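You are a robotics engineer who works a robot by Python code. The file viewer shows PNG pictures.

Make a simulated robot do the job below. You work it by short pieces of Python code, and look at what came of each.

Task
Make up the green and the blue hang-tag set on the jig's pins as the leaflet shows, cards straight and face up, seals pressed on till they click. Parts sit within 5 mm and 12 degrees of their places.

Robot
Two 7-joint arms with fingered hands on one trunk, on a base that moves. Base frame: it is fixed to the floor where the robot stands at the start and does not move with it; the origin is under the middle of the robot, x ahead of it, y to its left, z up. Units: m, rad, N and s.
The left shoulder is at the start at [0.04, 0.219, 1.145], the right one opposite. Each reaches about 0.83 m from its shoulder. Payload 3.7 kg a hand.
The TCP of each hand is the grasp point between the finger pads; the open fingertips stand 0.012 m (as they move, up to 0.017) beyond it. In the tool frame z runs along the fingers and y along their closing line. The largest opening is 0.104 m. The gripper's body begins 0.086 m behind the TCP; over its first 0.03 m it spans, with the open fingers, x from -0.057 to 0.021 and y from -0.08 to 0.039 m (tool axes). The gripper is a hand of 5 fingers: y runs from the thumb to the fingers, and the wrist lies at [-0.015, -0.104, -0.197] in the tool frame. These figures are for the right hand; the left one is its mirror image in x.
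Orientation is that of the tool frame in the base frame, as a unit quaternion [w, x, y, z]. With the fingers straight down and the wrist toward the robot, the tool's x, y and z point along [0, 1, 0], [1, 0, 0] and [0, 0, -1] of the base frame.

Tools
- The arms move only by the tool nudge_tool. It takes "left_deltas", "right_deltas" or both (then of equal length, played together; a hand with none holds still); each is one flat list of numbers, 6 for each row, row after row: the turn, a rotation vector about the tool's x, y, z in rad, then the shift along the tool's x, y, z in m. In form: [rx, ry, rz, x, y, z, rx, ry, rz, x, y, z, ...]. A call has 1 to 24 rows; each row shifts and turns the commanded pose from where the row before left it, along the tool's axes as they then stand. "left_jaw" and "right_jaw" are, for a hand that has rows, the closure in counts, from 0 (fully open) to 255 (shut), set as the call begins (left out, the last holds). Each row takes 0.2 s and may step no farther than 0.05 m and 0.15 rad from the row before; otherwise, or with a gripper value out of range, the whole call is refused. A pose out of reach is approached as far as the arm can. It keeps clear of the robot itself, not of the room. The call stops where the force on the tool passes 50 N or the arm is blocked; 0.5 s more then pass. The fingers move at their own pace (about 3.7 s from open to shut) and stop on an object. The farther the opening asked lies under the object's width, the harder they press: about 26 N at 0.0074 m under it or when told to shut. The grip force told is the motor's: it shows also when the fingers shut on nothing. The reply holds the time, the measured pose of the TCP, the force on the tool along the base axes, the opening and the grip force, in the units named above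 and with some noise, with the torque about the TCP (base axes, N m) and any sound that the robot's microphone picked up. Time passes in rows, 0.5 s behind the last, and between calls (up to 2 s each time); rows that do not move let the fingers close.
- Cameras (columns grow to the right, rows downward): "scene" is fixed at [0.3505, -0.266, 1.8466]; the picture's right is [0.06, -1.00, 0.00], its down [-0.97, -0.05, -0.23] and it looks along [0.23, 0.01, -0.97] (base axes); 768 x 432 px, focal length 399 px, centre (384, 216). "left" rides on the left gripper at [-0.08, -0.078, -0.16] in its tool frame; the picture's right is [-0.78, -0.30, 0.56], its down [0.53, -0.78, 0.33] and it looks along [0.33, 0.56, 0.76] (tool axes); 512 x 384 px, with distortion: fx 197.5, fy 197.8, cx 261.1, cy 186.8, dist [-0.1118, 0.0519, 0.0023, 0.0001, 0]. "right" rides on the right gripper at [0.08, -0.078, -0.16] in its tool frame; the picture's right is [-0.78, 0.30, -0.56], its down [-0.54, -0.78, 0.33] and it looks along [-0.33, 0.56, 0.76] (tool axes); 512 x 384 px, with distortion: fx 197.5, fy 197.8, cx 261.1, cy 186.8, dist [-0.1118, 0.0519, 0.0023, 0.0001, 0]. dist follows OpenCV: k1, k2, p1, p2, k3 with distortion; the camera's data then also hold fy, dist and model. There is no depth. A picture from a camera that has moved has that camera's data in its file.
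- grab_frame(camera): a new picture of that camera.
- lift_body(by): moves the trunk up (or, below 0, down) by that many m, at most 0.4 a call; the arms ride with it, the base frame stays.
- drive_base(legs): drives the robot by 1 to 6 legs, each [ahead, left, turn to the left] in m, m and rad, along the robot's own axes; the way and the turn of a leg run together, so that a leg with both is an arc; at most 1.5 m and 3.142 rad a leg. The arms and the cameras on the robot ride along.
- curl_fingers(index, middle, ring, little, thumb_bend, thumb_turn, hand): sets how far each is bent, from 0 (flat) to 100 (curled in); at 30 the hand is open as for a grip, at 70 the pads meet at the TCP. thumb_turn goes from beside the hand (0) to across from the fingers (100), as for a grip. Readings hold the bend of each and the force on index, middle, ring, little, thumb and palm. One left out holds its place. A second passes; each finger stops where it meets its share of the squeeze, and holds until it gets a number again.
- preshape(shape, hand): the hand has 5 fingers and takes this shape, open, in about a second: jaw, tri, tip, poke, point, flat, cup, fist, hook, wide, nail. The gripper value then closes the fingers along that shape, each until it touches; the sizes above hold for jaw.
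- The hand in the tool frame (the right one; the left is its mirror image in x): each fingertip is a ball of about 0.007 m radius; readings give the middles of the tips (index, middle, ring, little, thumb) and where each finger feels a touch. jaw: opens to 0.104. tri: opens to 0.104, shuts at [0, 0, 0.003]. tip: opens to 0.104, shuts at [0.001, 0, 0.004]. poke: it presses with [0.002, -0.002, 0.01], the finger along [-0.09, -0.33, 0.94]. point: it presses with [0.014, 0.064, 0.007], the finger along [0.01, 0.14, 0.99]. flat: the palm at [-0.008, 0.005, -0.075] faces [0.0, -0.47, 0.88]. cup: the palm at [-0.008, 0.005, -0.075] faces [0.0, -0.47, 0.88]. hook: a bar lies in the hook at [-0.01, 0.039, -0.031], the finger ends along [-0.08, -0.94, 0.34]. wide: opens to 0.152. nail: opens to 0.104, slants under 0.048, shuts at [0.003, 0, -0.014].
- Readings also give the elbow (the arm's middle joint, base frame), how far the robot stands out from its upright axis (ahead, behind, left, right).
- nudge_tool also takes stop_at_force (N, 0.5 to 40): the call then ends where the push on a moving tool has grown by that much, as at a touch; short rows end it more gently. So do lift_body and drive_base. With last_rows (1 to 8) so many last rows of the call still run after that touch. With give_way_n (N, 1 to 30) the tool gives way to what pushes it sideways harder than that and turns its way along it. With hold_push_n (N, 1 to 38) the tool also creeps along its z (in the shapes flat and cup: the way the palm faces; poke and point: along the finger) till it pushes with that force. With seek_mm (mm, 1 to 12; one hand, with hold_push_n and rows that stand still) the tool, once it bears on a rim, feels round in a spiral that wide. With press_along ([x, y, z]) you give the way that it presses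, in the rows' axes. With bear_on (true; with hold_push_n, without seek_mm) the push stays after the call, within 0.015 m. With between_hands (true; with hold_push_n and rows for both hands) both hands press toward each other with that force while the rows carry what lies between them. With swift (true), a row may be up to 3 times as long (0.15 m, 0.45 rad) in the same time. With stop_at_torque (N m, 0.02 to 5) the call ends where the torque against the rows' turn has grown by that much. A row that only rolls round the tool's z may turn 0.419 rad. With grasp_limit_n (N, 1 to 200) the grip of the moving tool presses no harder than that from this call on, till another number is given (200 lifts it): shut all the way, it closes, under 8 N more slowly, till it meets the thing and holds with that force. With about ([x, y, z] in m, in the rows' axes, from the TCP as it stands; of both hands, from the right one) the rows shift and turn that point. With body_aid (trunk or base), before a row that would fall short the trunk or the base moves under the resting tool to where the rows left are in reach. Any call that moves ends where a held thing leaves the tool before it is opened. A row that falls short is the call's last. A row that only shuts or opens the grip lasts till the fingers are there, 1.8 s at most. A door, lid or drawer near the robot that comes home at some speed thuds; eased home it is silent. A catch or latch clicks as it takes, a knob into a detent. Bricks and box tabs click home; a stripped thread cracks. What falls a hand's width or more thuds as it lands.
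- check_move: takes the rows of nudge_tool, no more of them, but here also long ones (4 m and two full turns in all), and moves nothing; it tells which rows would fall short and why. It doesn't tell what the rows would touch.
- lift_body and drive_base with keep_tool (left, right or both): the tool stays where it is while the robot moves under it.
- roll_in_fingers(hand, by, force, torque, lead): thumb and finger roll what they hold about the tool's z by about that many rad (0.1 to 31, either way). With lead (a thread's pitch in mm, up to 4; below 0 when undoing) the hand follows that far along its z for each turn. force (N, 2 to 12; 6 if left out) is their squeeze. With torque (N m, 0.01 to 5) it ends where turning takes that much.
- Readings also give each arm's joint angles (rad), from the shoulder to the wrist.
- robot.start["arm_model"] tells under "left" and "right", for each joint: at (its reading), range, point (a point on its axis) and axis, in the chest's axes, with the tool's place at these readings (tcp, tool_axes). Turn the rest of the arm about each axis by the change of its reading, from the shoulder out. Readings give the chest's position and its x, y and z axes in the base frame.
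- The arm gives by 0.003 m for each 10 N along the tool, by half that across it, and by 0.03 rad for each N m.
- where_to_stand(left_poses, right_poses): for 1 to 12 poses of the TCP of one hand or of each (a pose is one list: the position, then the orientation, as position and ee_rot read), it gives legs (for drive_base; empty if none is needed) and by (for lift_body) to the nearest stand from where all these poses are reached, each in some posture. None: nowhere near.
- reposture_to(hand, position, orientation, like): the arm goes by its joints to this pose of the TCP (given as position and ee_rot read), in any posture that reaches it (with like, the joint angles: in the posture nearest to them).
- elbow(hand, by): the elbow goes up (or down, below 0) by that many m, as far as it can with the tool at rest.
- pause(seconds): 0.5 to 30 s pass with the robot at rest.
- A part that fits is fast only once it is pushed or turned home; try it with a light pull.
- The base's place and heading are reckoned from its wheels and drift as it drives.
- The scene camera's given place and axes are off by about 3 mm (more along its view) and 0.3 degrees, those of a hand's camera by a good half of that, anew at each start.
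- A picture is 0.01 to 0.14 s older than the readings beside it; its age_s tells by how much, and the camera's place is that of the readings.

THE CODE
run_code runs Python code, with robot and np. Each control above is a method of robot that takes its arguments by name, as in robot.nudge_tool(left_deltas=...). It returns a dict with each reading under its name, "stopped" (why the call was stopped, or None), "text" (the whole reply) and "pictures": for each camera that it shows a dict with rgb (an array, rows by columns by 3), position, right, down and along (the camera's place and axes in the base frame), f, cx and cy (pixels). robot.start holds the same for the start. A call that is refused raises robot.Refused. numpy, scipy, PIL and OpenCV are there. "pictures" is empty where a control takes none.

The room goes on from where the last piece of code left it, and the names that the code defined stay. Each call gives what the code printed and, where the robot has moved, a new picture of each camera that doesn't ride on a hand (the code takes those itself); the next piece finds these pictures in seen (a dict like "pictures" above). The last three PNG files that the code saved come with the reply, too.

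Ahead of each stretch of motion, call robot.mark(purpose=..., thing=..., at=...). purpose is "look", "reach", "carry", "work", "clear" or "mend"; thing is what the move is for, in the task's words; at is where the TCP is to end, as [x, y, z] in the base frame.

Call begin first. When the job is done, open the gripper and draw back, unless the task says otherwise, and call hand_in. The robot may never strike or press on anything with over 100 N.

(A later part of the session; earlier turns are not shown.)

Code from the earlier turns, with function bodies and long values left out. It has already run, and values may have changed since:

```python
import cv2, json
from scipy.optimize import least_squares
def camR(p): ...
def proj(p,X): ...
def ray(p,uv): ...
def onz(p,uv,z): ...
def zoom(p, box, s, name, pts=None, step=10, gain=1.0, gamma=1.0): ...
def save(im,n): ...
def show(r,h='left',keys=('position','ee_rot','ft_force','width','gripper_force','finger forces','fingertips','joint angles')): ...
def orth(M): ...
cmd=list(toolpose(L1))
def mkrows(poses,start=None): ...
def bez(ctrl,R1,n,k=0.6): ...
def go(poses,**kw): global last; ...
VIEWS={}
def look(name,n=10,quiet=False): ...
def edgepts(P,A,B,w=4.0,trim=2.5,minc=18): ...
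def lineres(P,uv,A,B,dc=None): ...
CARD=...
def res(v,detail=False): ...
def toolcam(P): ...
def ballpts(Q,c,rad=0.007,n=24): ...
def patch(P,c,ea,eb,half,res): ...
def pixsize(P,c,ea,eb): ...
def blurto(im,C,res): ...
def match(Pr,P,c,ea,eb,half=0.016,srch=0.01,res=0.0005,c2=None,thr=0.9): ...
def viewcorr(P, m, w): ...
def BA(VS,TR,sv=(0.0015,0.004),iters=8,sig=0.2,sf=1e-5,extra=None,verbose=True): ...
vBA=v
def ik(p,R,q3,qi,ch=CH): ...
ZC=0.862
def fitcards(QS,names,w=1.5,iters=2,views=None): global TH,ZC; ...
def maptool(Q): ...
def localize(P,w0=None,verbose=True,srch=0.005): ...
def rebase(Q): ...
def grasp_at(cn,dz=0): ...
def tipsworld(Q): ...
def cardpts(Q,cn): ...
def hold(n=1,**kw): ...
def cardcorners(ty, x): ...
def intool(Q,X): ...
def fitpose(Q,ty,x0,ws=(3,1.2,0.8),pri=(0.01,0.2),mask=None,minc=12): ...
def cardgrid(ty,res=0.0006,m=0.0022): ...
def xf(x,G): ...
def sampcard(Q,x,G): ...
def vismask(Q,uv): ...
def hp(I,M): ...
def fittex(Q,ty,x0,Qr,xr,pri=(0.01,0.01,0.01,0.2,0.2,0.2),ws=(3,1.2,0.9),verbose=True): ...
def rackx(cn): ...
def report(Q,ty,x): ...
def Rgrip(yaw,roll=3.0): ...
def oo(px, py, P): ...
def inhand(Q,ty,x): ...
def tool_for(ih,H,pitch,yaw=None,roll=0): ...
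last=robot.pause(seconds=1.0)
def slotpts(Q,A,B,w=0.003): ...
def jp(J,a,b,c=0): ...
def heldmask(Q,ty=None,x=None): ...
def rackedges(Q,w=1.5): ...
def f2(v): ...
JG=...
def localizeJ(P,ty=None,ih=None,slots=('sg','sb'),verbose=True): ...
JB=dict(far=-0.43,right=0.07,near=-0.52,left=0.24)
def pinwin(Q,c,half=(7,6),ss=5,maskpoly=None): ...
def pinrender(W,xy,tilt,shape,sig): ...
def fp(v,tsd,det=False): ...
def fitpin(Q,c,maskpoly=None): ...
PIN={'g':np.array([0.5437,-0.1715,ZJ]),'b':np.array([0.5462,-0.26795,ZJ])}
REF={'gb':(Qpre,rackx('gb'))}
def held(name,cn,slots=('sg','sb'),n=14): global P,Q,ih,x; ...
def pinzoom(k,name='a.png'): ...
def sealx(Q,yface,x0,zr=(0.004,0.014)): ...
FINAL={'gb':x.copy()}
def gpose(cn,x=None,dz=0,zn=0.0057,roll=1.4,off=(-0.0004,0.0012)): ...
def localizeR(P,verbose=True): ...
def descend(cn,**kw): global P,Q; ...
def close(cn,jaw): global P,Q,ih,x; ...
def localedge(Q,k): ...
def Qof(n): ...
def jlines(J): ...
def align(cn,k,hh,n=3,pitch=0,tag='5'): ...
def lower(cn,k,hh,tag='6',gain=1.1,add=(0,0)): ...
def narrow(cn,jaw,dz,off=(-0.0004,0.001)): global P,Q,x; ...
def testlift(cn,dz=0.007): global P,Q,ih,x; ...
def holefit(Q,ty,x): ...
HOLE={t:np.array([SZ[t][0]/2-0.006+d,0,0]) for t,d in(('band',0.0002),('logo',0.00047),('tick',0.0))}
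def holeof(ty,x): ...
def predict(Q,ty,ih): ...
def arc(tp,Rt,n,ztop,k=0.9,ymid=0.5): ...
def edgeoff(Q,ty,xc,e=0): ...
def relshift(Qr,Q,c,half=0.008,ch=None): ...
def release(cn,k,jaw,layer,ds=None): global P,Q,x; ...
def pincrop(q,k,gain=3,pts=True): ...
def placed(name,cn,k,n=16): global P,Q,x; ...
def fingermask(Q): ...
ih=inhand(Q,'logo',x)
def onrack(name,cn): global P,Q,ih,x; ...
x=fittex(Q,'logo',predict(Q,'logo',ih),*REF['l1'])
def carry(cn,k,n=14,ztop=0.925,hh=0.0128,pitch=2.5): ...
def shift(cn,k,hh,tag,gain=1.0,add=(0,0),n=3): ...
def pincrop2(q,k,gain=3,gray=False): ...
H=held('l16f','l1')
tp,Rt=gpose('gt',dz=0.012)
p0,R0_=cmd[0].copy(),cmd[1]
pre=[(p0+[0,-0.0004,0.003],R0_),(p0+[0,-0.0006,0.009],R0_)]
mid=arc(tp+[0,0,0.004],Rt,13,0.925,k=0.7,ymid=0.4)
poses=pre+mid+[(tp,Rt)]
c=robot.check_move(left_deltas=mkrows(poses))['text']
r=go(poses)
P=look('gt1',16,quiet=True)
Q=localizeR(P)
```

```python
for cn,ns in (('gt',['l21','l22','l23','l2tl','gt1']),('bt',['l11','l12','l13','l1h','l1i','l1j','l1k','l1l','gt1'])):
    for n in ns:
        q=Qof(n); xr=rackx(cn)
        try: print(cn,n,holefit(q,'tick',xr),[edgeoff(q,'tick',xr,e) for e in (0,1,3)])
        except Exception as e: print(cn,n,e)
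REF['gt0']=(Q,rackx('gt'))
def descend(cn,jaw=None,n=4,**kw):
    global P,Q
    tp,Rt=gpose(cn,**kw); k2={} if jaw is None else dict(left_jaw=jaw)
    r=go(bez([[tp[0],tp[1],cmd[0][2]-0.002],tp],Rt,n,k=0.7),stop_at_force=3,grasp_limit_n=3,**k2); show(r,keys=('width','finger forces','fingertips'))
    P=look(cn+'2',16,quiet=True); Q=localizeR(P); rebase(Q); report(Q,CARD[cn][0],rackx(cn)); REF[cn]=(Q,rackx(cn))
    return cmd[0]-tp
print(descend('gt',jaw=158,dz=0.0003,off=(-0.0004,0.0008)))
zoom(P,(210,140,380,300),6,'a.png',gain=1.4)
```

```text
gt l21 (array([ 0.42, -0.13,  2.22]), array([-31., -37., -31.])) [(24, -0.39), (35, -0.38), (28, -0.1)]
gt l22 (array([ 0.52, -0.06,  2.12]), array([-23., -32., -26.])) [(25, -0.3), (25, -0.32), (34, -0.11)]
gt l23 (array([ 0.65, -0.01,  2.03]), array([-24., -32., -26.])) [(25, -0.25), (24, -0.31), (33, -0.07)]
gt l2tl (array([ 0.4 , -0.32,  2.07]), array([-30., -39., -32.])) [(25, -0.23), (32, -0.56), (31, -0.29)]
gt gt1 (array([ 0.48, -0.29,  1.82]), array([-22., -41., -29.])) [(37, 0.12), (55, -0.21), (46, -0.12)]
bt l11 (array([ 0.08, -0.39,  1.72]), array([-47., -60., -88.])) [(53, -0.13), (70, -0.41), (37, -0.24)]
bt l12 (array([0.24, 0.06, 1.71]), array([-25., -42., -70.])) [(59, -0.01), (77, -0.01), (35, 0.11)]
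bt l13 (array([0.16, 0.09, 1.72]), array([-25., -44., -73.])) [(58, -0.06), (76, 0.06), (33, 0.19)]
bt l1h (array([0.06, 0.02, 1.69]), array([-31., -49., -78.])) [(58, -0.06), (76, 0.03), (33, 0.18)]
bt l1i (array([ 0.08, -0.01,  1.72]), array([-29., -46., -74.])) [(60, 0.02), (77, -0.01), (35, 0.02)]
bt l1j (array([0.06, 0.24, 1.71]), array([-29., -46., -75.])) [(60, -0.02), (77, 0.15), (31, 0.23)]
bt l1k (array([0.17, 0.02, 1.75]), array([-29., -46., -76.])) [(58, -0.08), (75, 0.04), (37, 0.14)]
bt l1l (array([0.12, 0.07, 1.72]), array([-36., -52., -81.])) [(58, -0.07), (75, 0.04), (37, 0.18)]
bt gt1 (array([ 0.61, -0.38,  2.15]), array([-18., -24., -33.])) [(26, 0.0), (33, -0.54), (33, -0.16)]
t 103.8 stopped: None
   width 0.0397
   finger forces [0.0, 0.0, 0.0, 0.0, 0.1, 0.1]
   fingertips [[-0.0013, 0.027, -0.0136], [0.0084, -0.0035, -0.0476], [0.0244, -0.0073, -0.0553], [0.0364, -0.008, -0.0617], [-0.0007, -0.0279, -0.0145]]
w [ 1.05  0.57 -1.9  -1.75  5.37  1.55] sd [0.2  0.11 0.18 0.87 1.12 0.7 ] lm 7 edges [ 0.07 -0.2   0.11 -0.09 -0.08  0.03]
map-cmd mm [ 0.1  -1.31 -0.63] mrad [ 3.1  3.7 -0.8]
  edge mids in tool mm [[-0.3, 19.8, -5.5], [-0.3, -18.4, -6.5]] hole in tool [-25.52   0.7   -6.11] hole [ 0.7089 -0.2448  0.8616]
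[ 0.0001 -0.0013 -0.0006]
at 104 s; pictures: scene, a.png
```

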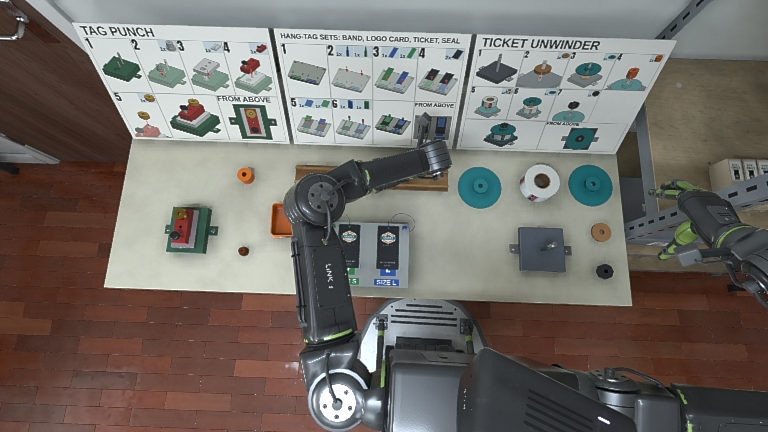

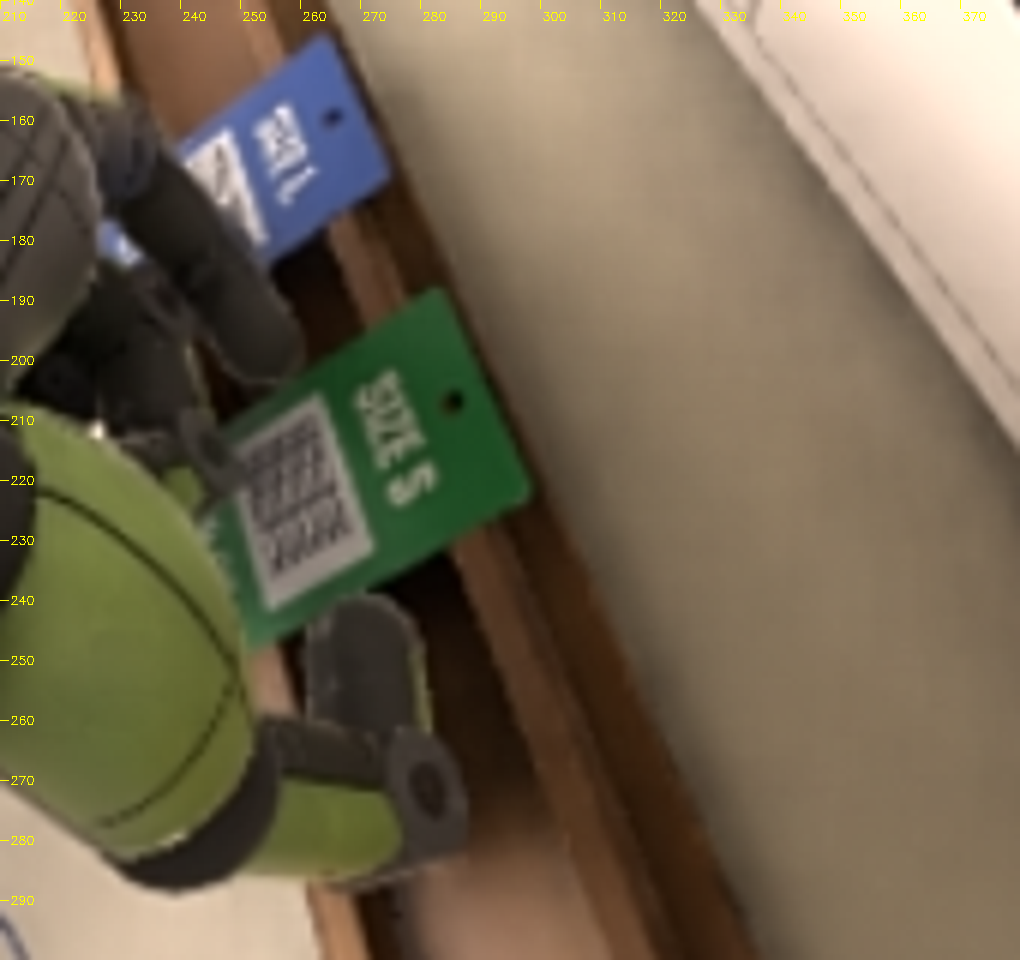

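```python
print(holefit(Q,'tick',rackx('gt')),[edgeoff(Q,'tick',rackx('gt'),e) for e in (0,1,3)])
HOLE['tick']=np.array([0.0255,-0.0001,0])
close('gt',183)
f=last['left_finger forces']
if f[0]>0.8 and f[4]>0.8 and abs(x[2]-ZC)<0.001:
    robot.mark(purpose='carry',thing='green ticket',at=[float(v) for v in tool_for(ih,PIN['g']+[0,0,0.003],3)[0]])
    print(testlift('gt')); zoom(P,(210,140,380,300),6,'a.png',gain=1.4)
```

```text
(array([ 0.83, -0.23,  1.75]), array([-11., -33., -21.])) [(38, 0.18), (41, -0.32), (35, -0.05)]
t 104.9 stopped: None
   width 0.0314
   finger forces [2.8, 0.0, 0.0, 0.0, 4.7, 0.1]
   fingertips [[-0.0021, 0.0223, -0.0138], [0.009, -0.0038, -0.0517], [0.0252, -0.007, -0.0592], [0.0357, -0.0082, -0.0649], [-0.0019, -0.0247, -0.0153]]
   ft_force [0.3, 1.0, 0.3]
   left_mean force [0.09, 0.03, 0.35]
   left_touch [[0.0026, 0.0184, -0.0087], None, None, None, [-0.0029, -0.02, -0.0081]]
   right_mean force [0.03, -0.06, 0.02]
w [ 0.7   0.81 -0.24 -0.73  1.98  1.47] sd [0.21 0.11 0.22 0.97 1.29 0.75] lm 7 edges [-0.01 -0.15  0.15]
map-cmd mm [0.14 0.93 0.12] mrad [ 1.5 -0.9  1.8]
edges [38, 24, 0, 27] tex res 0.20 centre [ 0.6842 -0.2473  0.8618] deg [ 0.14 -0.74  3.09] sd [0.07 0.07 0.13 0.09 0.1  0.05]
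  edge mids in tool mm [[-0.0, 17.0, -5.6], [-1.1, -21.2, -6.6]] hole in tool [-26.04  -1.49  -6.48] hole [ 0.7096 -0.246   0.8621]
t 105.8 stopped: None
   width 0.0308
   finger forces [2.2, 0.1, 0.0, 0.0, 4.1, 0.1]
   fingertips [[-0.0021, 0.0223, -0.0138], [0.0085, -0.004, -0.0528], [0.025, -0.0063, -0.0608], [0.0369, -0.0067, -0.0665], [-0.0023, -0.0247, -0.0148]]
   left_touch [[0.0026, 0.018, -0.0081], None, None, None, [-0.0019, -0.02, -0.0081]]
w [ 1.1   0.3  -2.96 -2.5   0.11  1.85] sd [0.2  0.12 0.21 0.99 1.24 0.73] lm 8 edges [ 0.03 -0.16  0.19]
map-cmd mm [-0.43  0.64 -1.5 ] mrad [-1.6 -3.  -1.3]
edges [38, 26, 0, 27] tex res 0.26 centre [ 0.6841 -0.2466  0.8675] deg [ 0.35 -4.1   4.05] sd [0.07 0.08 0.14 0.09 0.1  0.05]
  edge mids in tool mm [[-0.0, 17.0, -5.9], [-1.8, -21.2, -6.8]] hole in tool [-26.31  -1.01  -8.13] hole [ 0.7094 -0.2449  0.8693]
True
at 106 s; pictures: scene, a.png
```

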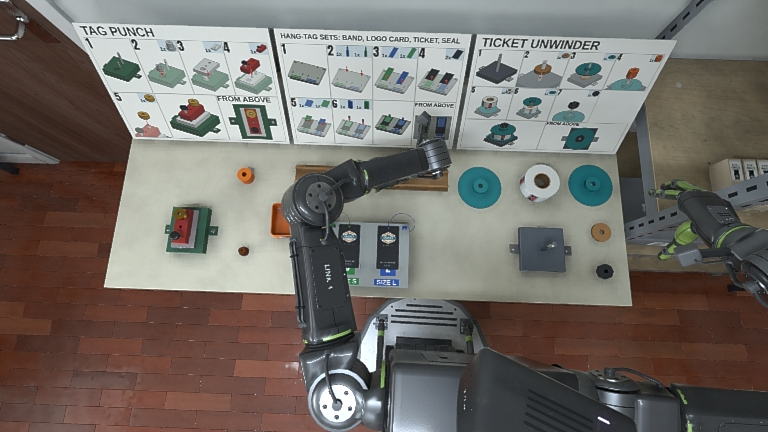

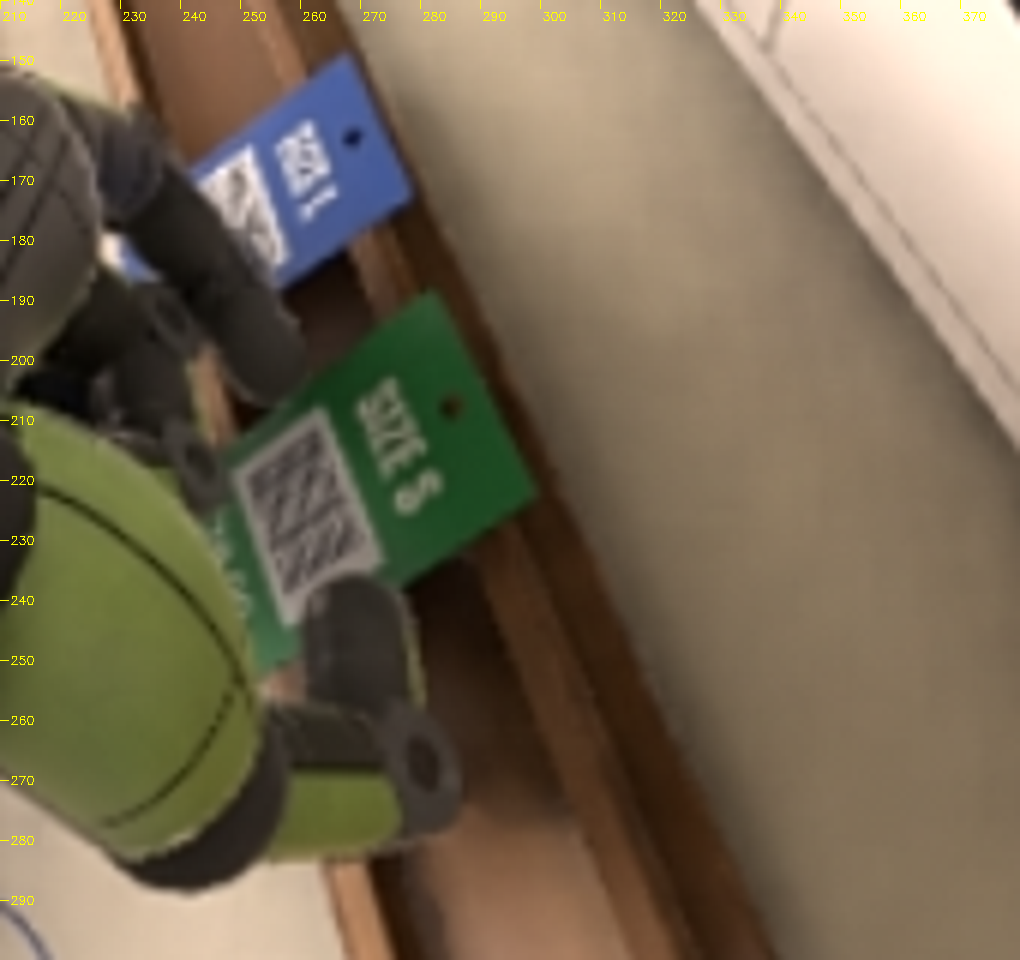

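```python
print(JG,JB)
ims=[]
for n in ['l14','l15','l16','l16c','l16f','l17']:
    q=Qof(n); xl=fittex(q,'logo',FINAL['l2'],*REF['l2']); print(n,'l2 hole-pin',(holeof('logo',xl)-PIN['b'])*1e3)
    c=PIN['b']; u=proj(q,c)[0].astype(int)
    ims.append(zoom(q,(u[0]-9,u[1]-9,u[0]+8,u[1]+8),26,None,pts=proj(q,[c,c+[0,0,0.0045],c+[0,0,0.009]]),gain=2.2,step=5))
save(np.vstack([np.hstack(ims[:3]),np.hstack(ims[3:])]),'a.png')
```

```text
[ 0.5452 -0.2197  0.8763  0.0241  0.0483  0.1004  0.0122 -0.1441] {'far': -0.2, 'right': 0.07, 'near': -0.52, 'left': 0.24}
edges [92, 45, 60, 115] tex res 0.28 centre [ 0.4967 -0.2703  0.8775] deg [ 0.09 -0.2   1.64] sd [0.03 0.02 0.05 0.09 0.06 0.03]
l14 l2 hole-pin [-0.4191 -0.8709  1.3545]
edges [94, 34, 61, 116] tex res 0.28 centre [ 0.4966 -0.2702  0.8776] deg [ 0.07 -0.33  1.59] sd [0.03 0.02 0.05 0.08 0.06 0.03]
l15 l2 hole-pin [-0.5696 -0.8024  1.4977]
edges [95, 30, 60, 117] tex res 0.29 centre [ 0.4967 -0.2702  0.8774] deg [ 0.14 -0.34  1.6 ] sd [0.03 0.02 0.05 0.08 0.06 0.03]
l16 l2 hole-pin [-0.4798 -0.8532  1.3175]
edges [98, 0, 60, 118] tex res 0.29 centre [ 0.4967 -0.2701  0.8776] deg [ 0.05 -0.46  1.6 ] sd [0.03 0.02 0.05 0.08 0.06 0.03]
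l16c l2 hole-pin [-0.4913 -0.7802  1.6728]
edges [102, 0, 57, 120] tex res 0.30 centre [ 0.4966 -0.2701  0.8778] deg [-0.02 -0.47  1.57] sd [0.03 0.02 0.05 0.08 0.05 0.03]
l16f l2 hole-pin [-0.6063 -0.7436  1.8697]
edges [101, 0, 57, 119] tex res 0.29 centre [ 0.4967 -0.2701  0.8777] deg [ 0.01 -0.43  1.59] sd [0.03 0.02 0.05 0.08 0.06 0.03]
l17 l2 hole-pin [-0.4166 -0.7659  1.7289]
at 106 s; pictures: a.png
```

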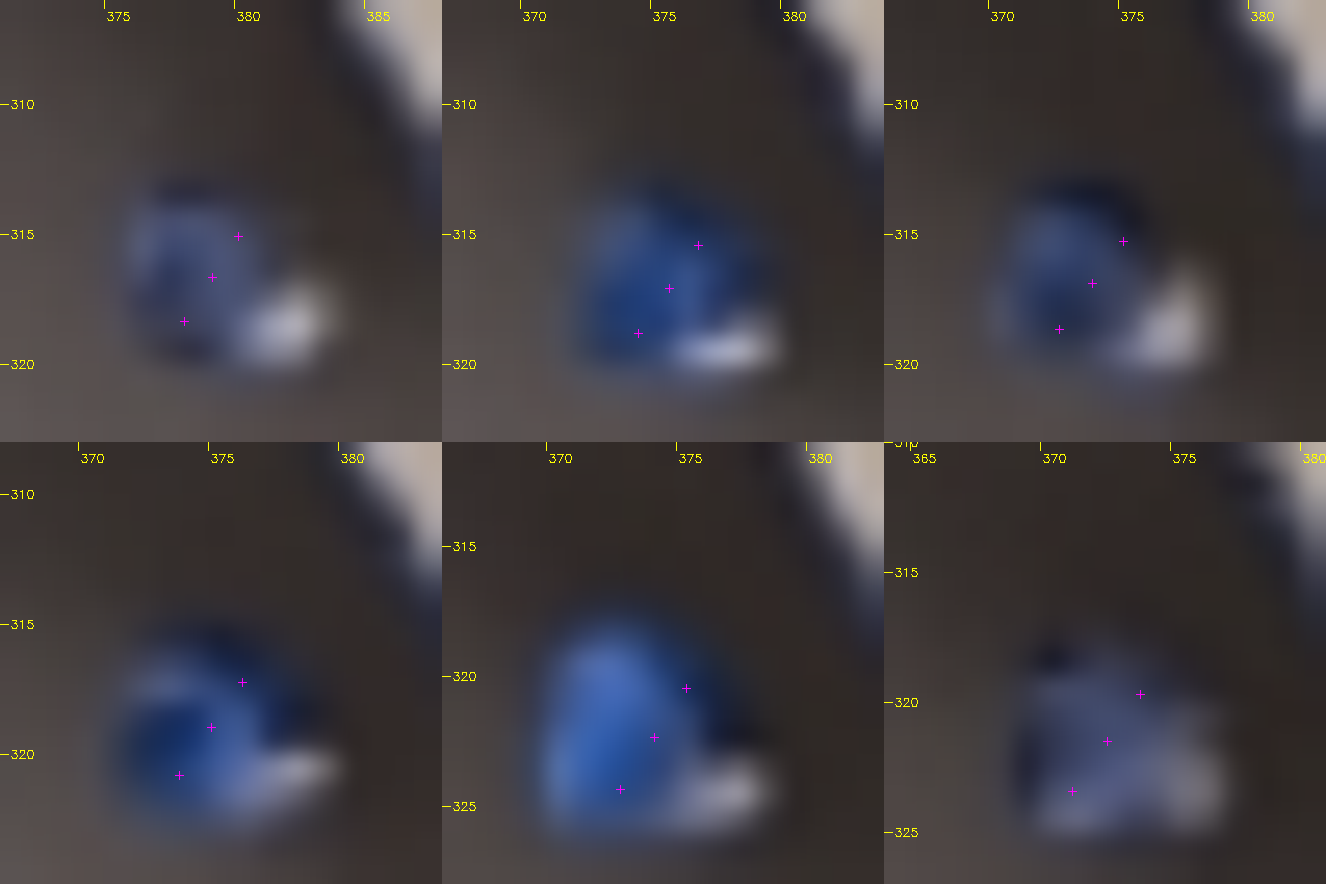

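```python
def cardmask(Q,ty,xc,grow=3):
    m=np.zeros((384,512),np.uint8); Cc=cardcorners(ty,xc); pts=np.vstack([Cc[e]+(Cc[(e+1)%4]-Cc[e])*np.linspace(0,1,8)[:,None] for e in range(4)])
    cv2.fillPoly(m,[np.round(proj(Q,pts)-.5).astype(np.int32)],1); return cv2.dilate(m,np.ones((2*grow+1,2*grow+1),np.uint8))>0
# reference edge lines of the placed logo cards, measured on the plane, in a frame shifted +0.4 mm in x
def reflines(cn,ns,xc,zt,dx=0.0004,extra=None):
    ty=CARD[cn][0]; xc=np.r_[xc[:2],zt,0,0,xc[5]]; Cc=cardcorners(ty,xc); out={}
    for e in range(4):
        A,B=Cc[e],Cc[(e+1)%4]; L=np.linalg.norm(B-A); d=(B-A)/L; nn=np.cross([0,0,1.],d); T=[];O=[]
        for n in ns:
            q=Qof(n); q['mask']=heldmask(q)
            if extra is not None: q['mask']=q['mask']|extra(q)
            uv=edgepts(q,A,B,w=1.2,minc=14,trim=4)
            if len(uv): X=onz(q,uv,zt)-A; T+=list(X@d); O+=list(X@nn)
        if len(T)>15:
            co=np.polyfit(T,O,1); t0,t1=min(T)-0.002,max(T)+0.002
            out[(cn,e)]=(A+d*t0+nn*np.polyval(co,t0)+[dx,0,0],A+d*t1+nn*np.polyval(co,t1)+[dx,0,0])
            print(cn,e,len(T),'span mm',np.round([t0*1e3,t1*1e3]),'off',np.round(np.polyval(co,[t0,t1])*1e3,2))
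    return out
FINAL['l2']=np.array([0.4967,-0.27017,0.8777,0,0,np.radians(1.6)])
LINES={}
LINES.update(reflines('l2',['l14','l15','l16','l16c','l16f','l17'],FINAL['l2'],0.8778))
LINES.update(reflines('l1',['l17'],FINAL['l1'],0.8778))
def localizeL(P,ty=None,ih=None,verbose=True,extra=None,w0=None):
    w=np.array([-0.0006,0.0007,0,0.0005,-0.003,-0.002]) if w0 is None else w0.copy(); Ls=dict(LINES); J=jlines(JG)
    for k in('near','sg','sb'): Ls[k]=J[k]
    for it,ww in enumerate((3,1.8,1.2,1.0)):
        Q=viewcorr(P,vBA[:6],w); m=heldmask(Q)
        if ty: m=m|cardmask(Q,ty,predict(Q,ty,ih),2)
        for cn in('gt','bt'):
            if cn in FINAL: m=m|cardmask(Q,'tick',FINAL[cn],2)
        if extra is not None: m=m|extra(Q)
        P['mask']=Q['mask']=m; RE=rackedges(Q,ww); O=[]
        for k,(A,B) in Ls.items():
            uv=slotpts(Q,A,B) if k in('sg','sb') else edgepts(Q,A,B,w=ww,minc=14)
            if len(uv): O.append((k,uv,ray(Q,uv)@camR(Q)))
        def f(w,det=False):
            q=viewcorr(P,vBA[:6],w); rs=[lineres(q,uv,*Ls[k],dc)-(JB['near'] if k=='near' else 0) for k,uv,dc in O]; re=[lineres(q,uv,A,B,dc) for uv,A,B,dc in RE]
            if det: return rs,re
            return np.concatenate([r_/(0.15 if o[0] in('sg','sb') else 0.6 if o[0]=='near' else 0.12)/np.sqrt(len(r_)/2)*wt for r_,o,wt in zip(rs,O,W1)]+[r_/0.5/np.sqrt(len(r_)/2)*wt for r_,wt in zip(re,W2)]+[w/np.array([.0012]*3+[.003]*3)])
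        rs,re=f(w,True); sc=(3,1,0.4,0.4)[it]; W1=[1/np.sqrt(1+(r_.mean()/sc)**2) for r_ in rs]; W2=[1/np.sqrt(1+(r_.mean()/sc)**2) for r_ in re]
        s=least_squares(f,w,x_scale=1e-3); w=s.x
    rs,re=f(w,True); P['w']=w
    if verbose: print('w',np.round(w*1e3,2),'sd',np.round(np.sqrt(np.diag(np.linalg.inv(s.jac.T@s.jac)))*1e3,2),[(o[0] if isinstance(o[0],str) else o[0][0]+'.'+str(o[0][1]),len(r_),float(round(r_.mean(),2))) for r_,o in zip(rs,O)],'rack',np.round([r_.mean() for r_ in re],2))
    return viewcorr(P,vBA[:6],w)
for n in ['l17','l16e','l2e']:
    Pn=dict(VIEWS[n]); q0=Qof(n); q=localizeL(Pn); print(n,(maptool(q)[0]-maptool(q0)[0])*1e3)
```

```text
l2 0 588 span mm [-0. 47.] off [0.39 1.09]
l2 1 107 span mm [ 1. 36.] off [-0.23 -0.22]
l2 2 357 span mm [ 6. 53.] off [-0.63 -0.58]
l2 3 708 span mm [  2. 107.] off [0.42 0.32]
l1 0 57 span mm [ 2. 52.] off [0.84 0.42]
l1 1 42 span mm [ 2. 44.] off [-0.11 -0.11]
l1 3 36 span mm [ 65. 106.] off [0.34 0.36]
w [-0.48  0.01 -0.48  0.51 -2.09 -2.36] sd [0.23 0.31 0.21 1.82 1.54 0.84] [('l2.0', 92, -0.05), ('l2.2', 56, -0.03), ('l2.3', 116, -0.03), ('l1.0', 54, 0.04), ('l1.1', 48, -0.01), ('l1.3', 40, 0.01), ('near', 104, -0.01), ('sg', 2, 0.01), ('sb', 2, 0.0)] rack [-0.05  0.07  0.05]
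l17 [0.3453 0.0086 0.0102]
w [-0.77  1.98 -2.49 -6.85  7.57  0.34] sd [0.25 0.37 0.26 2.12 1.79 1.01] [('l2.0', 93, 0.08), ('l2.2', 56, 0.15), ('l2.3', 117, 0.39), ('l1.0', 40, -0.03), ('l1.1', 29, 0.16), ('l1.3', 40, -0.47), ('near', 103, 0.13), ('sg', 2, 1.74), ('sb', 2, -0.04)] rack [-0.97 -1.22  1.39]
l16e [-1.2357 -0.2088 -2.1486]
w [ 1.13 -1.06 -1.18  5.91  1.92  4.03] sd [0.45 0.38 0.6  2.47 2.39 1.31] [('l2.0', 42, 0.06), ('l2.1', 25, -0.17), ('l2.3', 15, -0.48), ('l1.0', 24, -0.08), ('l1.3', 29, 2.75), ('near', 14, -0.44), ('sb', 2, -0.28)] rack [-0.33  0.18  0.44 -0.48]
l2e [ 0.3439 -0.0742  0.9102]
at 106 s; pictures: none, as the robot has not moved
```

```python
PIN['g']=PIN['g']+[0,-0.0001,0]; PIN['b']=PIN['b']+[-0.0001,-0.0003,0]; print(PIN)
def held(name,cn,n=14):
    global ih,Q,P,x
    ty=CARD[cn][0]; P=look(name,n,quiet=True); Q=localizeL(P,ty,ih); rebase(Q)
    x=fittex(Q,ty,predict(Q,ty,ih),*REF[cn],ws=(1.5,1.0,0.9)); report(Q,ty,x); ih=inhand(Q,ty,x)
    return holeof(ty,x)
def carry(cn,k,n=12,ztop=0.928,hh=0.0145,pitch=4):
    tp,Rt=tool_for(ih,PIN[k]+[0,0,hh],pitch)
    poses=arc(tp+[0,0,0.010],Rt,n,ztop,k=0.7,ymid=0.85)+[(tp+[0,0,0.0035],Rt),(tp,Rt)]
    for p_,_ in poses: print(np.round(p_,4),end='')
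    c=robot.check_move(left_deltas=mkrows(poses))['text']; print(c.split('\n')[0])
    assert c.startswith('every')
    r=go(poses); show(r,keys=('width','finger forces','joint angles'))
    if r['stopped']: return None
    H=held(cn+'4',cn); print('hole-pin mm',(H-PIN[k])*1e3); pinzoom(k); return H
def shift(cn,k,hh,tag,gain=1.0,add=(0,0),n=3):
    H=holeof(CARD[cn][0],x); d=PIN[k]+[add[0],add[1],hh]-H; d[:2]*=gain; p0=cmd[0].copy()
    r=go([(p0+[d[0],d[1],d[2]*t],cmd[1]) for t in np.linspace(0.5/n if gain else 1/n,1,n)]); show(r,keys=('width','finger forces','ft_force'))
    H=held(cn+tag,cn); print('hole-pin mm',(H-PIN[k])*1e3); pinzoom(k); return H
H=carry('gt','g')
zoom(P,(220,130,400,300),6,'b.png',gain=1.5,pts=proj(Q,cardcorners('tick',x)))
```

```text
{'g': array([ 0.5437, -0.1716,  0.8763]), 'b': array([ 0.5456, -0.2683,  0.8763])}
[ 0.6826 -0.244   0.8702][ 0.6794 -0.2417  0.8842][ 0.6704 -0.2356  0.8998][ 0.655  -0.226   0.9128][ 0.6349 -0.2146  0.9217][ 0.6123 -0.2031  0.9267][ 0.5888 -0.1926  0.9285][ 0.5658 -0.1836  0.9273][ 0.5449 -0.1767  0.9233][ 0.528  -0.1722  0.9158][ 0.5184 -0.1702  0.9052][ 0.5165 -0.1699  0.8965][ 0.5165 -0.1699  0.89  ][ 0.5165 -0.1699  0.8865]every row is in reach
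t 108.9 stopped: None
   width 0.0308
   finger forces [2.2, 0.0, 0.1, 0.0, 4.2, 0.0]
   joint angles [1.888, 0.67, -2.159, 2.154, -1.574, 1.787, -0.234]
   left_touch [[0.0029, 0.0174, -0.0087], None, None, None, [-0.0022, -0.0203, -0.0081]]
w [-0.84  0.54  0.35  0.63 -3.82 -2.05] sd [0.23 0.41 0.23 2.21 1.39 1.02] [('l2.0', 80, -0.09), ('l2.2', 48, -0.06), ('l2.3', 100, -0.04), ('l1.0', 46, 0.06), ('l1.1', 29, -0.05), ('near', 104, 0.09), ('sg', 2, 0.0), ('sb', 2, -0.03)] rack [-0.01 -0.2  -0.01  0.1 ]
map-cmd mm [-0.54  0.53  2.57] mrad [-0.9 -7.2 -4.7]
edges [37, 25, 0, 29] tex res 0.26 centre [ 0.5175 -0.1715  0.895 ] deg [-0.08  3.67  1.21] sd [0.09 0.08 0.13 0.09 0.1  0.05]
  edge mids in tool mm [[0.1, 17.1, -5.7], [-1.7, -21.1, -6.6]] hole in tool [-26.2   -0.9   -7.89] hole [ 0.543  -0.1711  0.8934]
hole-pin mm [-0.7213  0.5306 17.051 ]
at 109 s; pictures: scene, a.png, b.png
```

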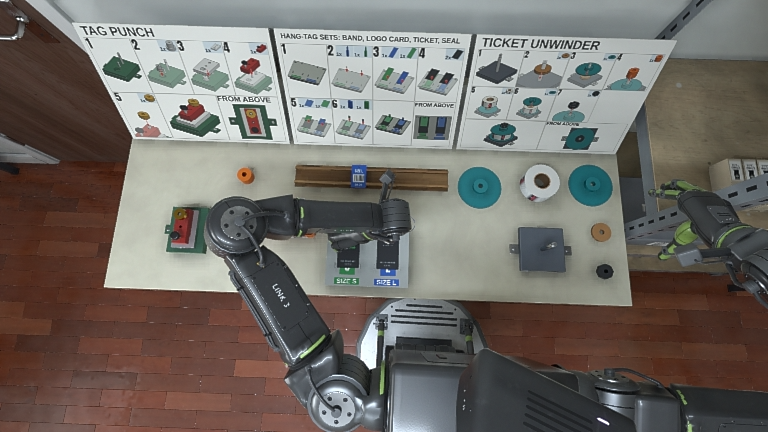

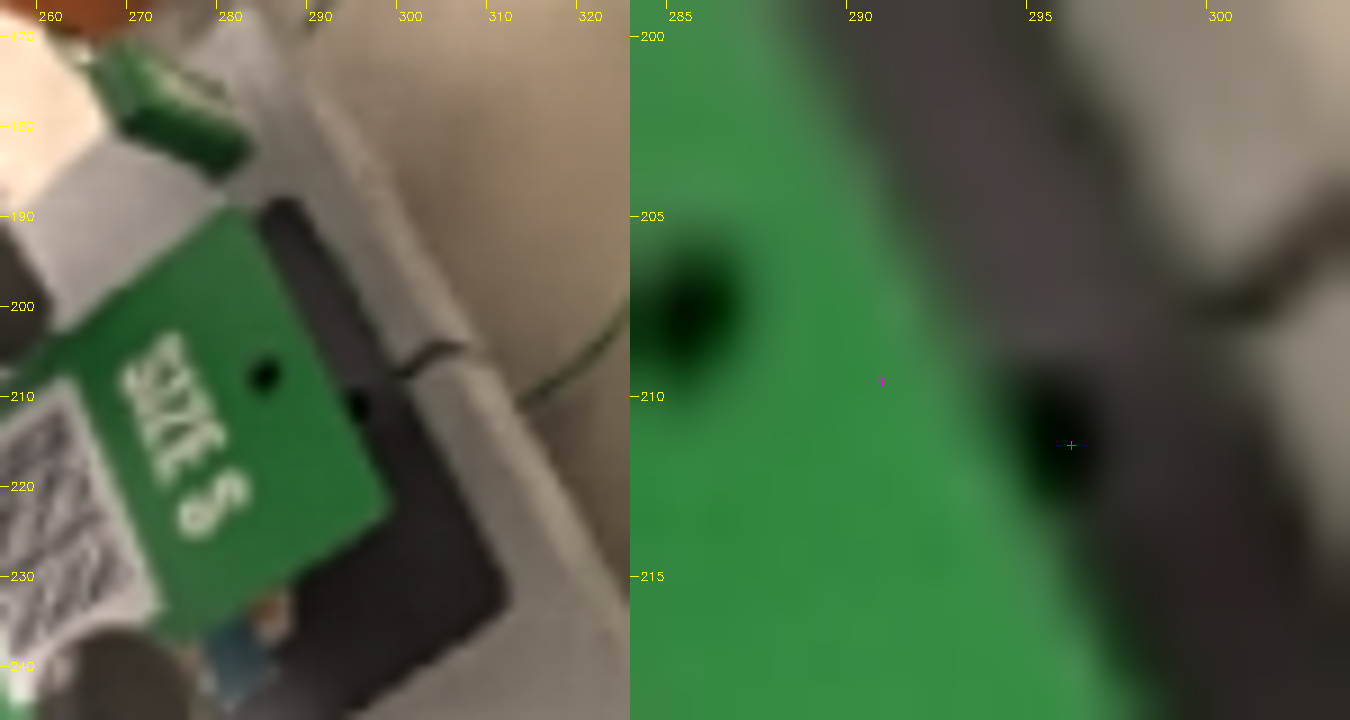

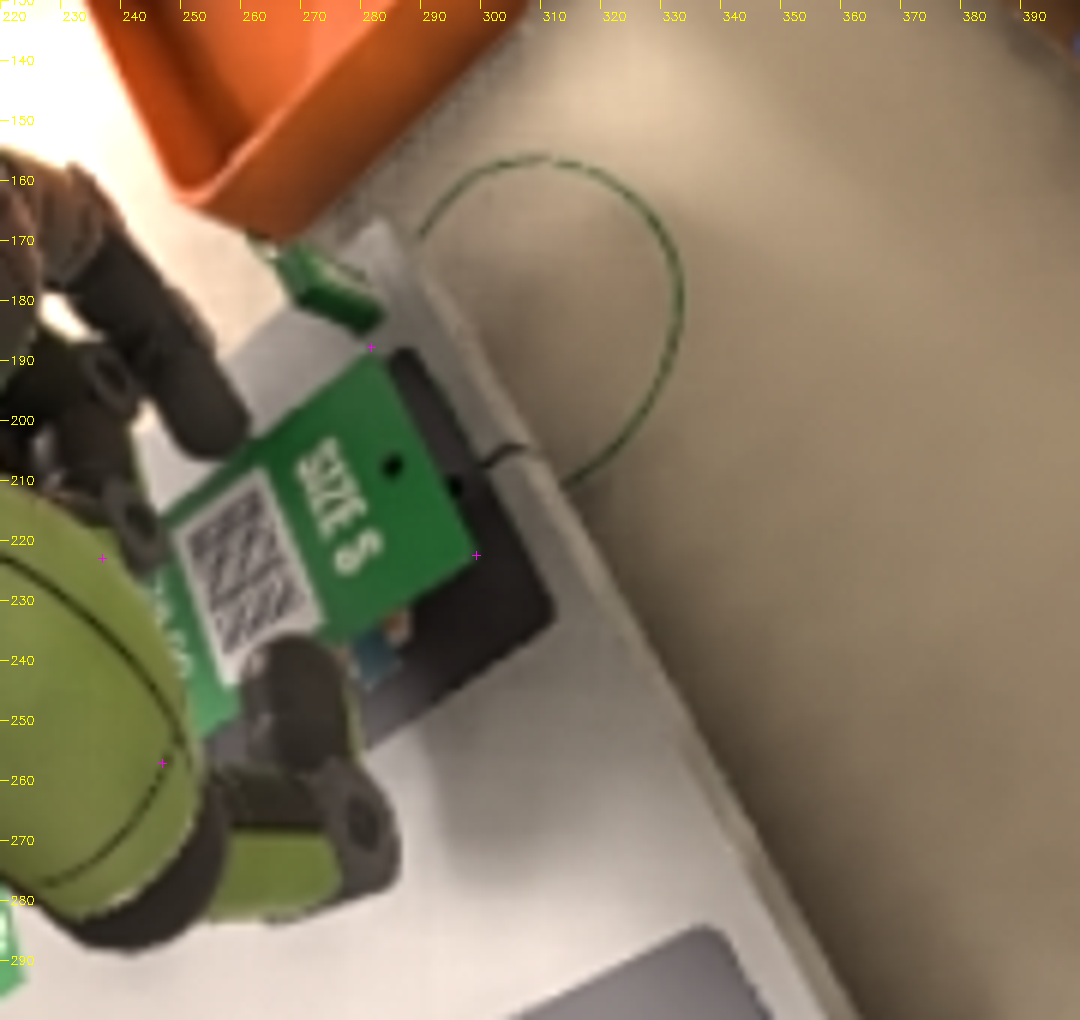

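```python
print(holefit(Q,'tick',x))
H=shift('gt','g',0.0118,'5',add=(-0.0001,0.0001))
print(holefit(Q,'tick',x))
```

```text
(array([ 0.59, -0.29,  1.8 ]), array([-20., -38., -24.]))
t 110.0 stopped: None
   width 0.0308
   finger forces [2.1, 0.1, 0.0, 0.1, 4.2, 0.0]
   ft_force [-0.1, -0.7, -0.6]
   left_touch [[0.0028, 0.0176, -0.0074], None, None, None, [-0.0021, -0.0199, -0.0082]]
w [-0.92  1.66 -0.65  0.38 -3.5  -4.21] sd [0.21 0.4  0.23 2.18 1.35 1.02] [('l2.0', 81, -0.08), ('l2.2', 47, -0.05), ('l2.3', 101, -0.01), ('l1.0', 45, 0.06), ('l1.1', 23, -0.04), ('near', 88, 0.14), ('sg', 2, -0.03), ('sb', 2, -0.03)] rack [-0.02 -0.26 -0.01  0.14]
map-cmd mm [ 0.03 -0.11 -0.64] mrad [-0.6  0.7 -0.3]
edges [38, 23, 0, 26] tex res 0.26 centre [ 0.5183 -0.1721  0.8893] deg [-0.1   3.59  1.18] sd [0.09 0.08 0.13 0.09 0.1  0.05]
  edge mids in tool mm [[0.0, 17.0, -5.9], [-1.8, -21.2, -6.7]] hole in tool [-26.29  -0.99  -8.11] hole [ 0.5437 -0.1717  0.8877]
hole-pin mm [ 0.0395 -0.1172 11.3481]
(array([ 0.48, -0.23,  1.82]), array([-21., -39., -25.]))
at 110 s; pictures: scene, a.png
```

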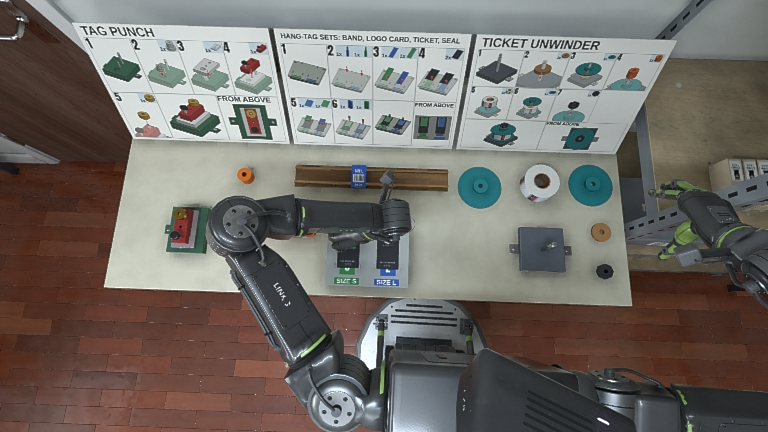

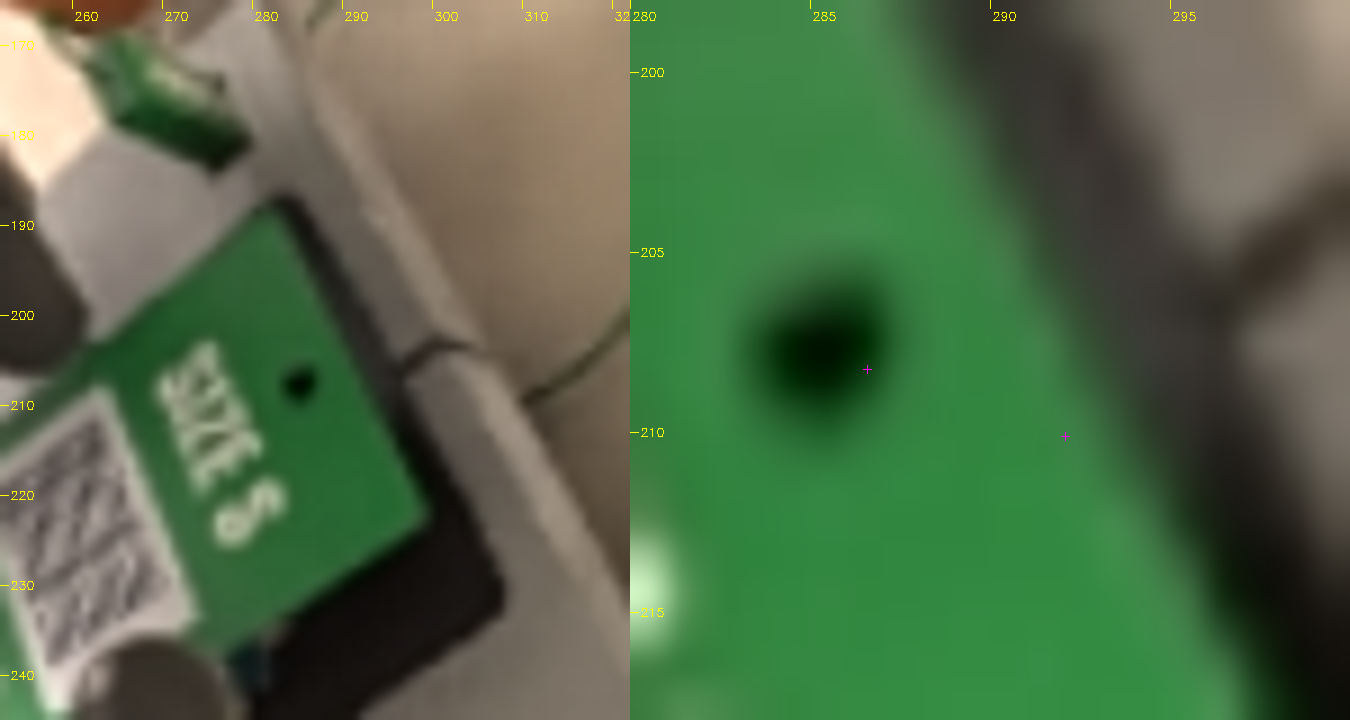

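```python
H=shift('gt','g',0.0062,'6',gain=0)
e=(H-PIN['g'])*1e3
if np.hypot(e[0],e[1])<0.4 and e[2]<7:
    H=shift('gt','g',0.0032,'6b',gain=0,n=2)
```

```text
t 110.8 stopped: None
   width 0.0308
   finger forces [2.2, 0.0, 0.0, 0.0, 4.2, 0.1]
   ft_force [-0.6, -0.2, -1.1]
   left_touch [[0.0024, 0.0184, -0.0084], None, None, None, [-0.0023, -0.0195, -0.0087]]
w [-1.08  0.4  -0.2  -1.6  -4.51 -3.96] sd [0.2  0.39 0.22 2.24 1.34 1.07] [('l2.0', 84, -0.19), ('l2.2', 44, -0.06), ('l2.3', 102, -0.09), ('l1.0', 7, 0.21), ('l1.1', 21, -0.03), ('near', 86, 0.09), ('sg', 2, 0.05), ('sb', 2, 0.01)] rack [-0.14 -0.27  0.15  0.23]
map-cmd mm [ 0.11  0.64 -0.26] mrad [-1.1 -0.8 -0.7]
edges [36, 26, 0, 23] tex res 0.26 centre [ 0.5178 -0.1709  0.8829] deg [0.42 3.38 0.95] sd [0.09 0.08 0.14 0.09 0.1  0.05]
  edge mids in tool mm [[0.4, 17.5, -5.0], [-1.3, -20.7, -5.5]] hole in tool [-25.83  -0.55  -7.17] hole [ 0.5433 -0.1706  0.8814]
hole-pin mm [-0.4193  0.9819  5.1044]
at 111 s; pictures: scene, a.png
```

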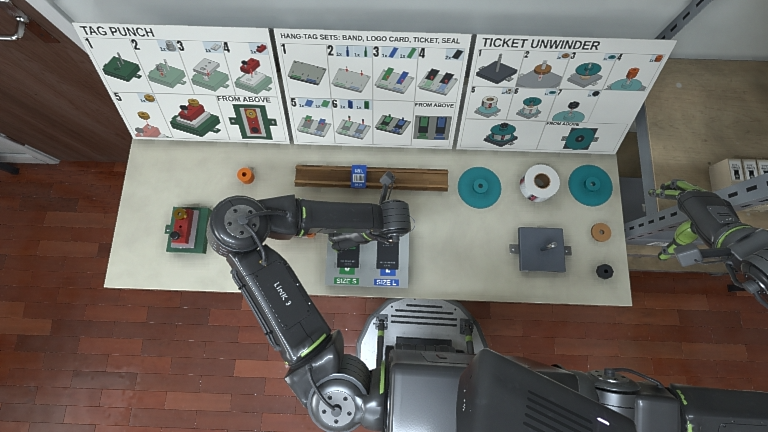

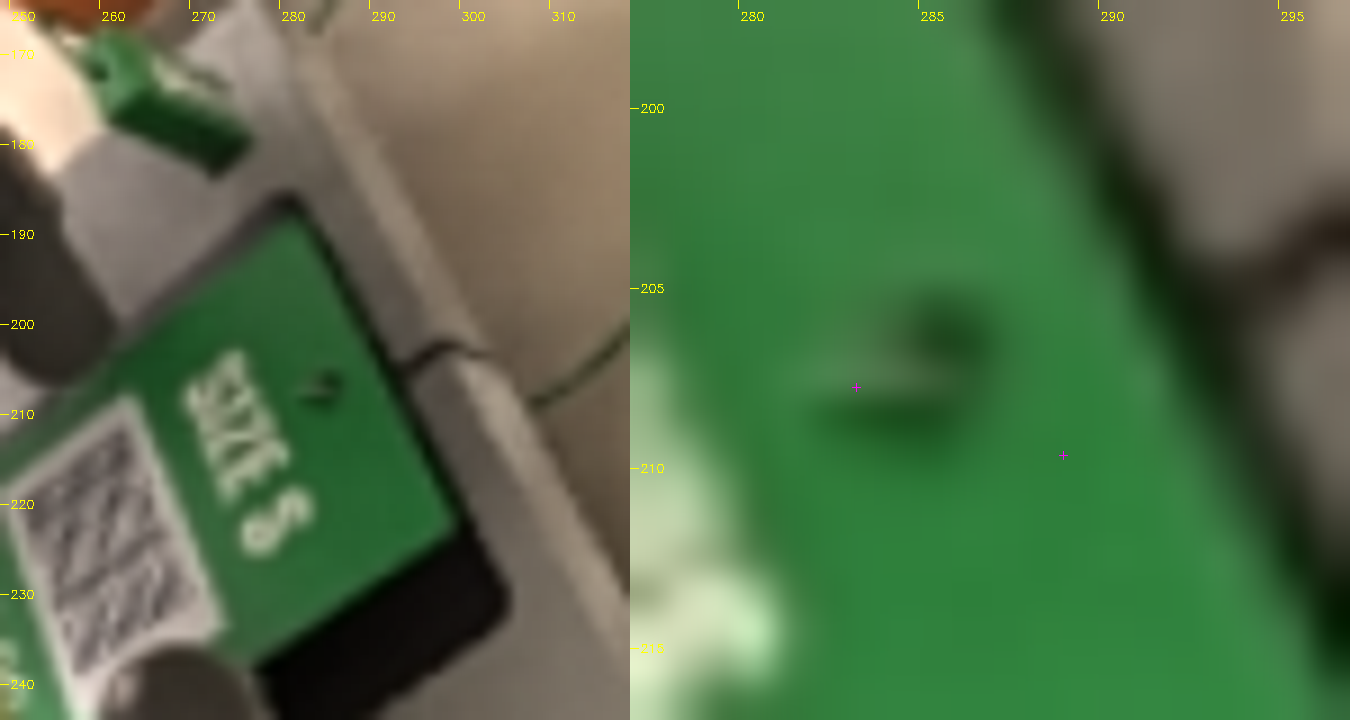

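```python
IHF=(np.array([-26.12,-0.83,-7.77])*1e-3, ih[1])
def heldfix(name,cn,k,n=14):
    global Q,P,x,ih
    ty=CARD[cn][0]; ih=IHF; P=look(name,n,quiet=True); Q=localizeL(P,ty,ih); rebase(Q)
    xf=fittex(Q,ty,predict(Q,ty,ih),*REF[cn],ws=(1.5,1.0,0.9)); report(Q,ty,xf); x=predict(Q,ty,ih)
    print('hole-pin mm fixed',(holeof(ty,x)-PIN[k])*1e3,'fit',(holeof(ty,xf)-PIN[k])*1e3); pinzoom(k); return (holeof(ty,x)-PIN[k])*1e3
r=go(bez([cmd[0]+[0,-0.0006,-0.0005]],cmd[1],2)); show(r,keys=('width','finger forces','ft_force'))
e=heldfix('gt6b','gt','g')
```

```text
t 111.7 stopped: None
   width 0.0308
   finger forces [2.2, 0.0, 0.0, 0.1, 4.3, 0.0]
   ft_force [0.4, -0.4, 0.2]
   left_touch [[0.0031, 0.0175, -0.007], None, None, None, [-0.0024, -0.0203, -0.0078]]
w [-0.01  0.46 -0.52 -1.41 -4.03 -3.8 ] sd [0.19 0.32 0.22 1.8  1.31 1.07] [('l2.0', 83, -0.2), ('l2.2', 45, -0.03), ('l2.3', 103, -0.08), ('l1.0', 4, 0.23), ('l1.1', 19, 0.03), ('l1.3', 13, 0.03), ('near', 84, 0.11), ('sg', 2, 0.04), ('sb', 2, 0.06)] rack [-0.07 -0.45  0.16  0.36]
map-cmd mm [-0.26 -0.05 -1.49] mrad [ 0.3  1.1 -0.4]
edges [29, 26, 0, 24] tex res 0.26 centre [ 0.5177 -0.1717  0.8812] deg [0.1  3.67 1.09] sd [0.09 0.08 0.13 0.09 0.1  0.05]
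  edge mids in tool mm [[0.3, 17.4, -5.2], [-1.4, -20.8, -5.9]] hole in tool [-25.94  -0.62  -7.34] hole [ 0.5432 -0.1714  0.8796]
hole-pin mm fixed [-0.3167  0.0198  3.634 ] fit [-0.543   0.2405  3.2332]
at 112 s; pictures: scene, a.png
```

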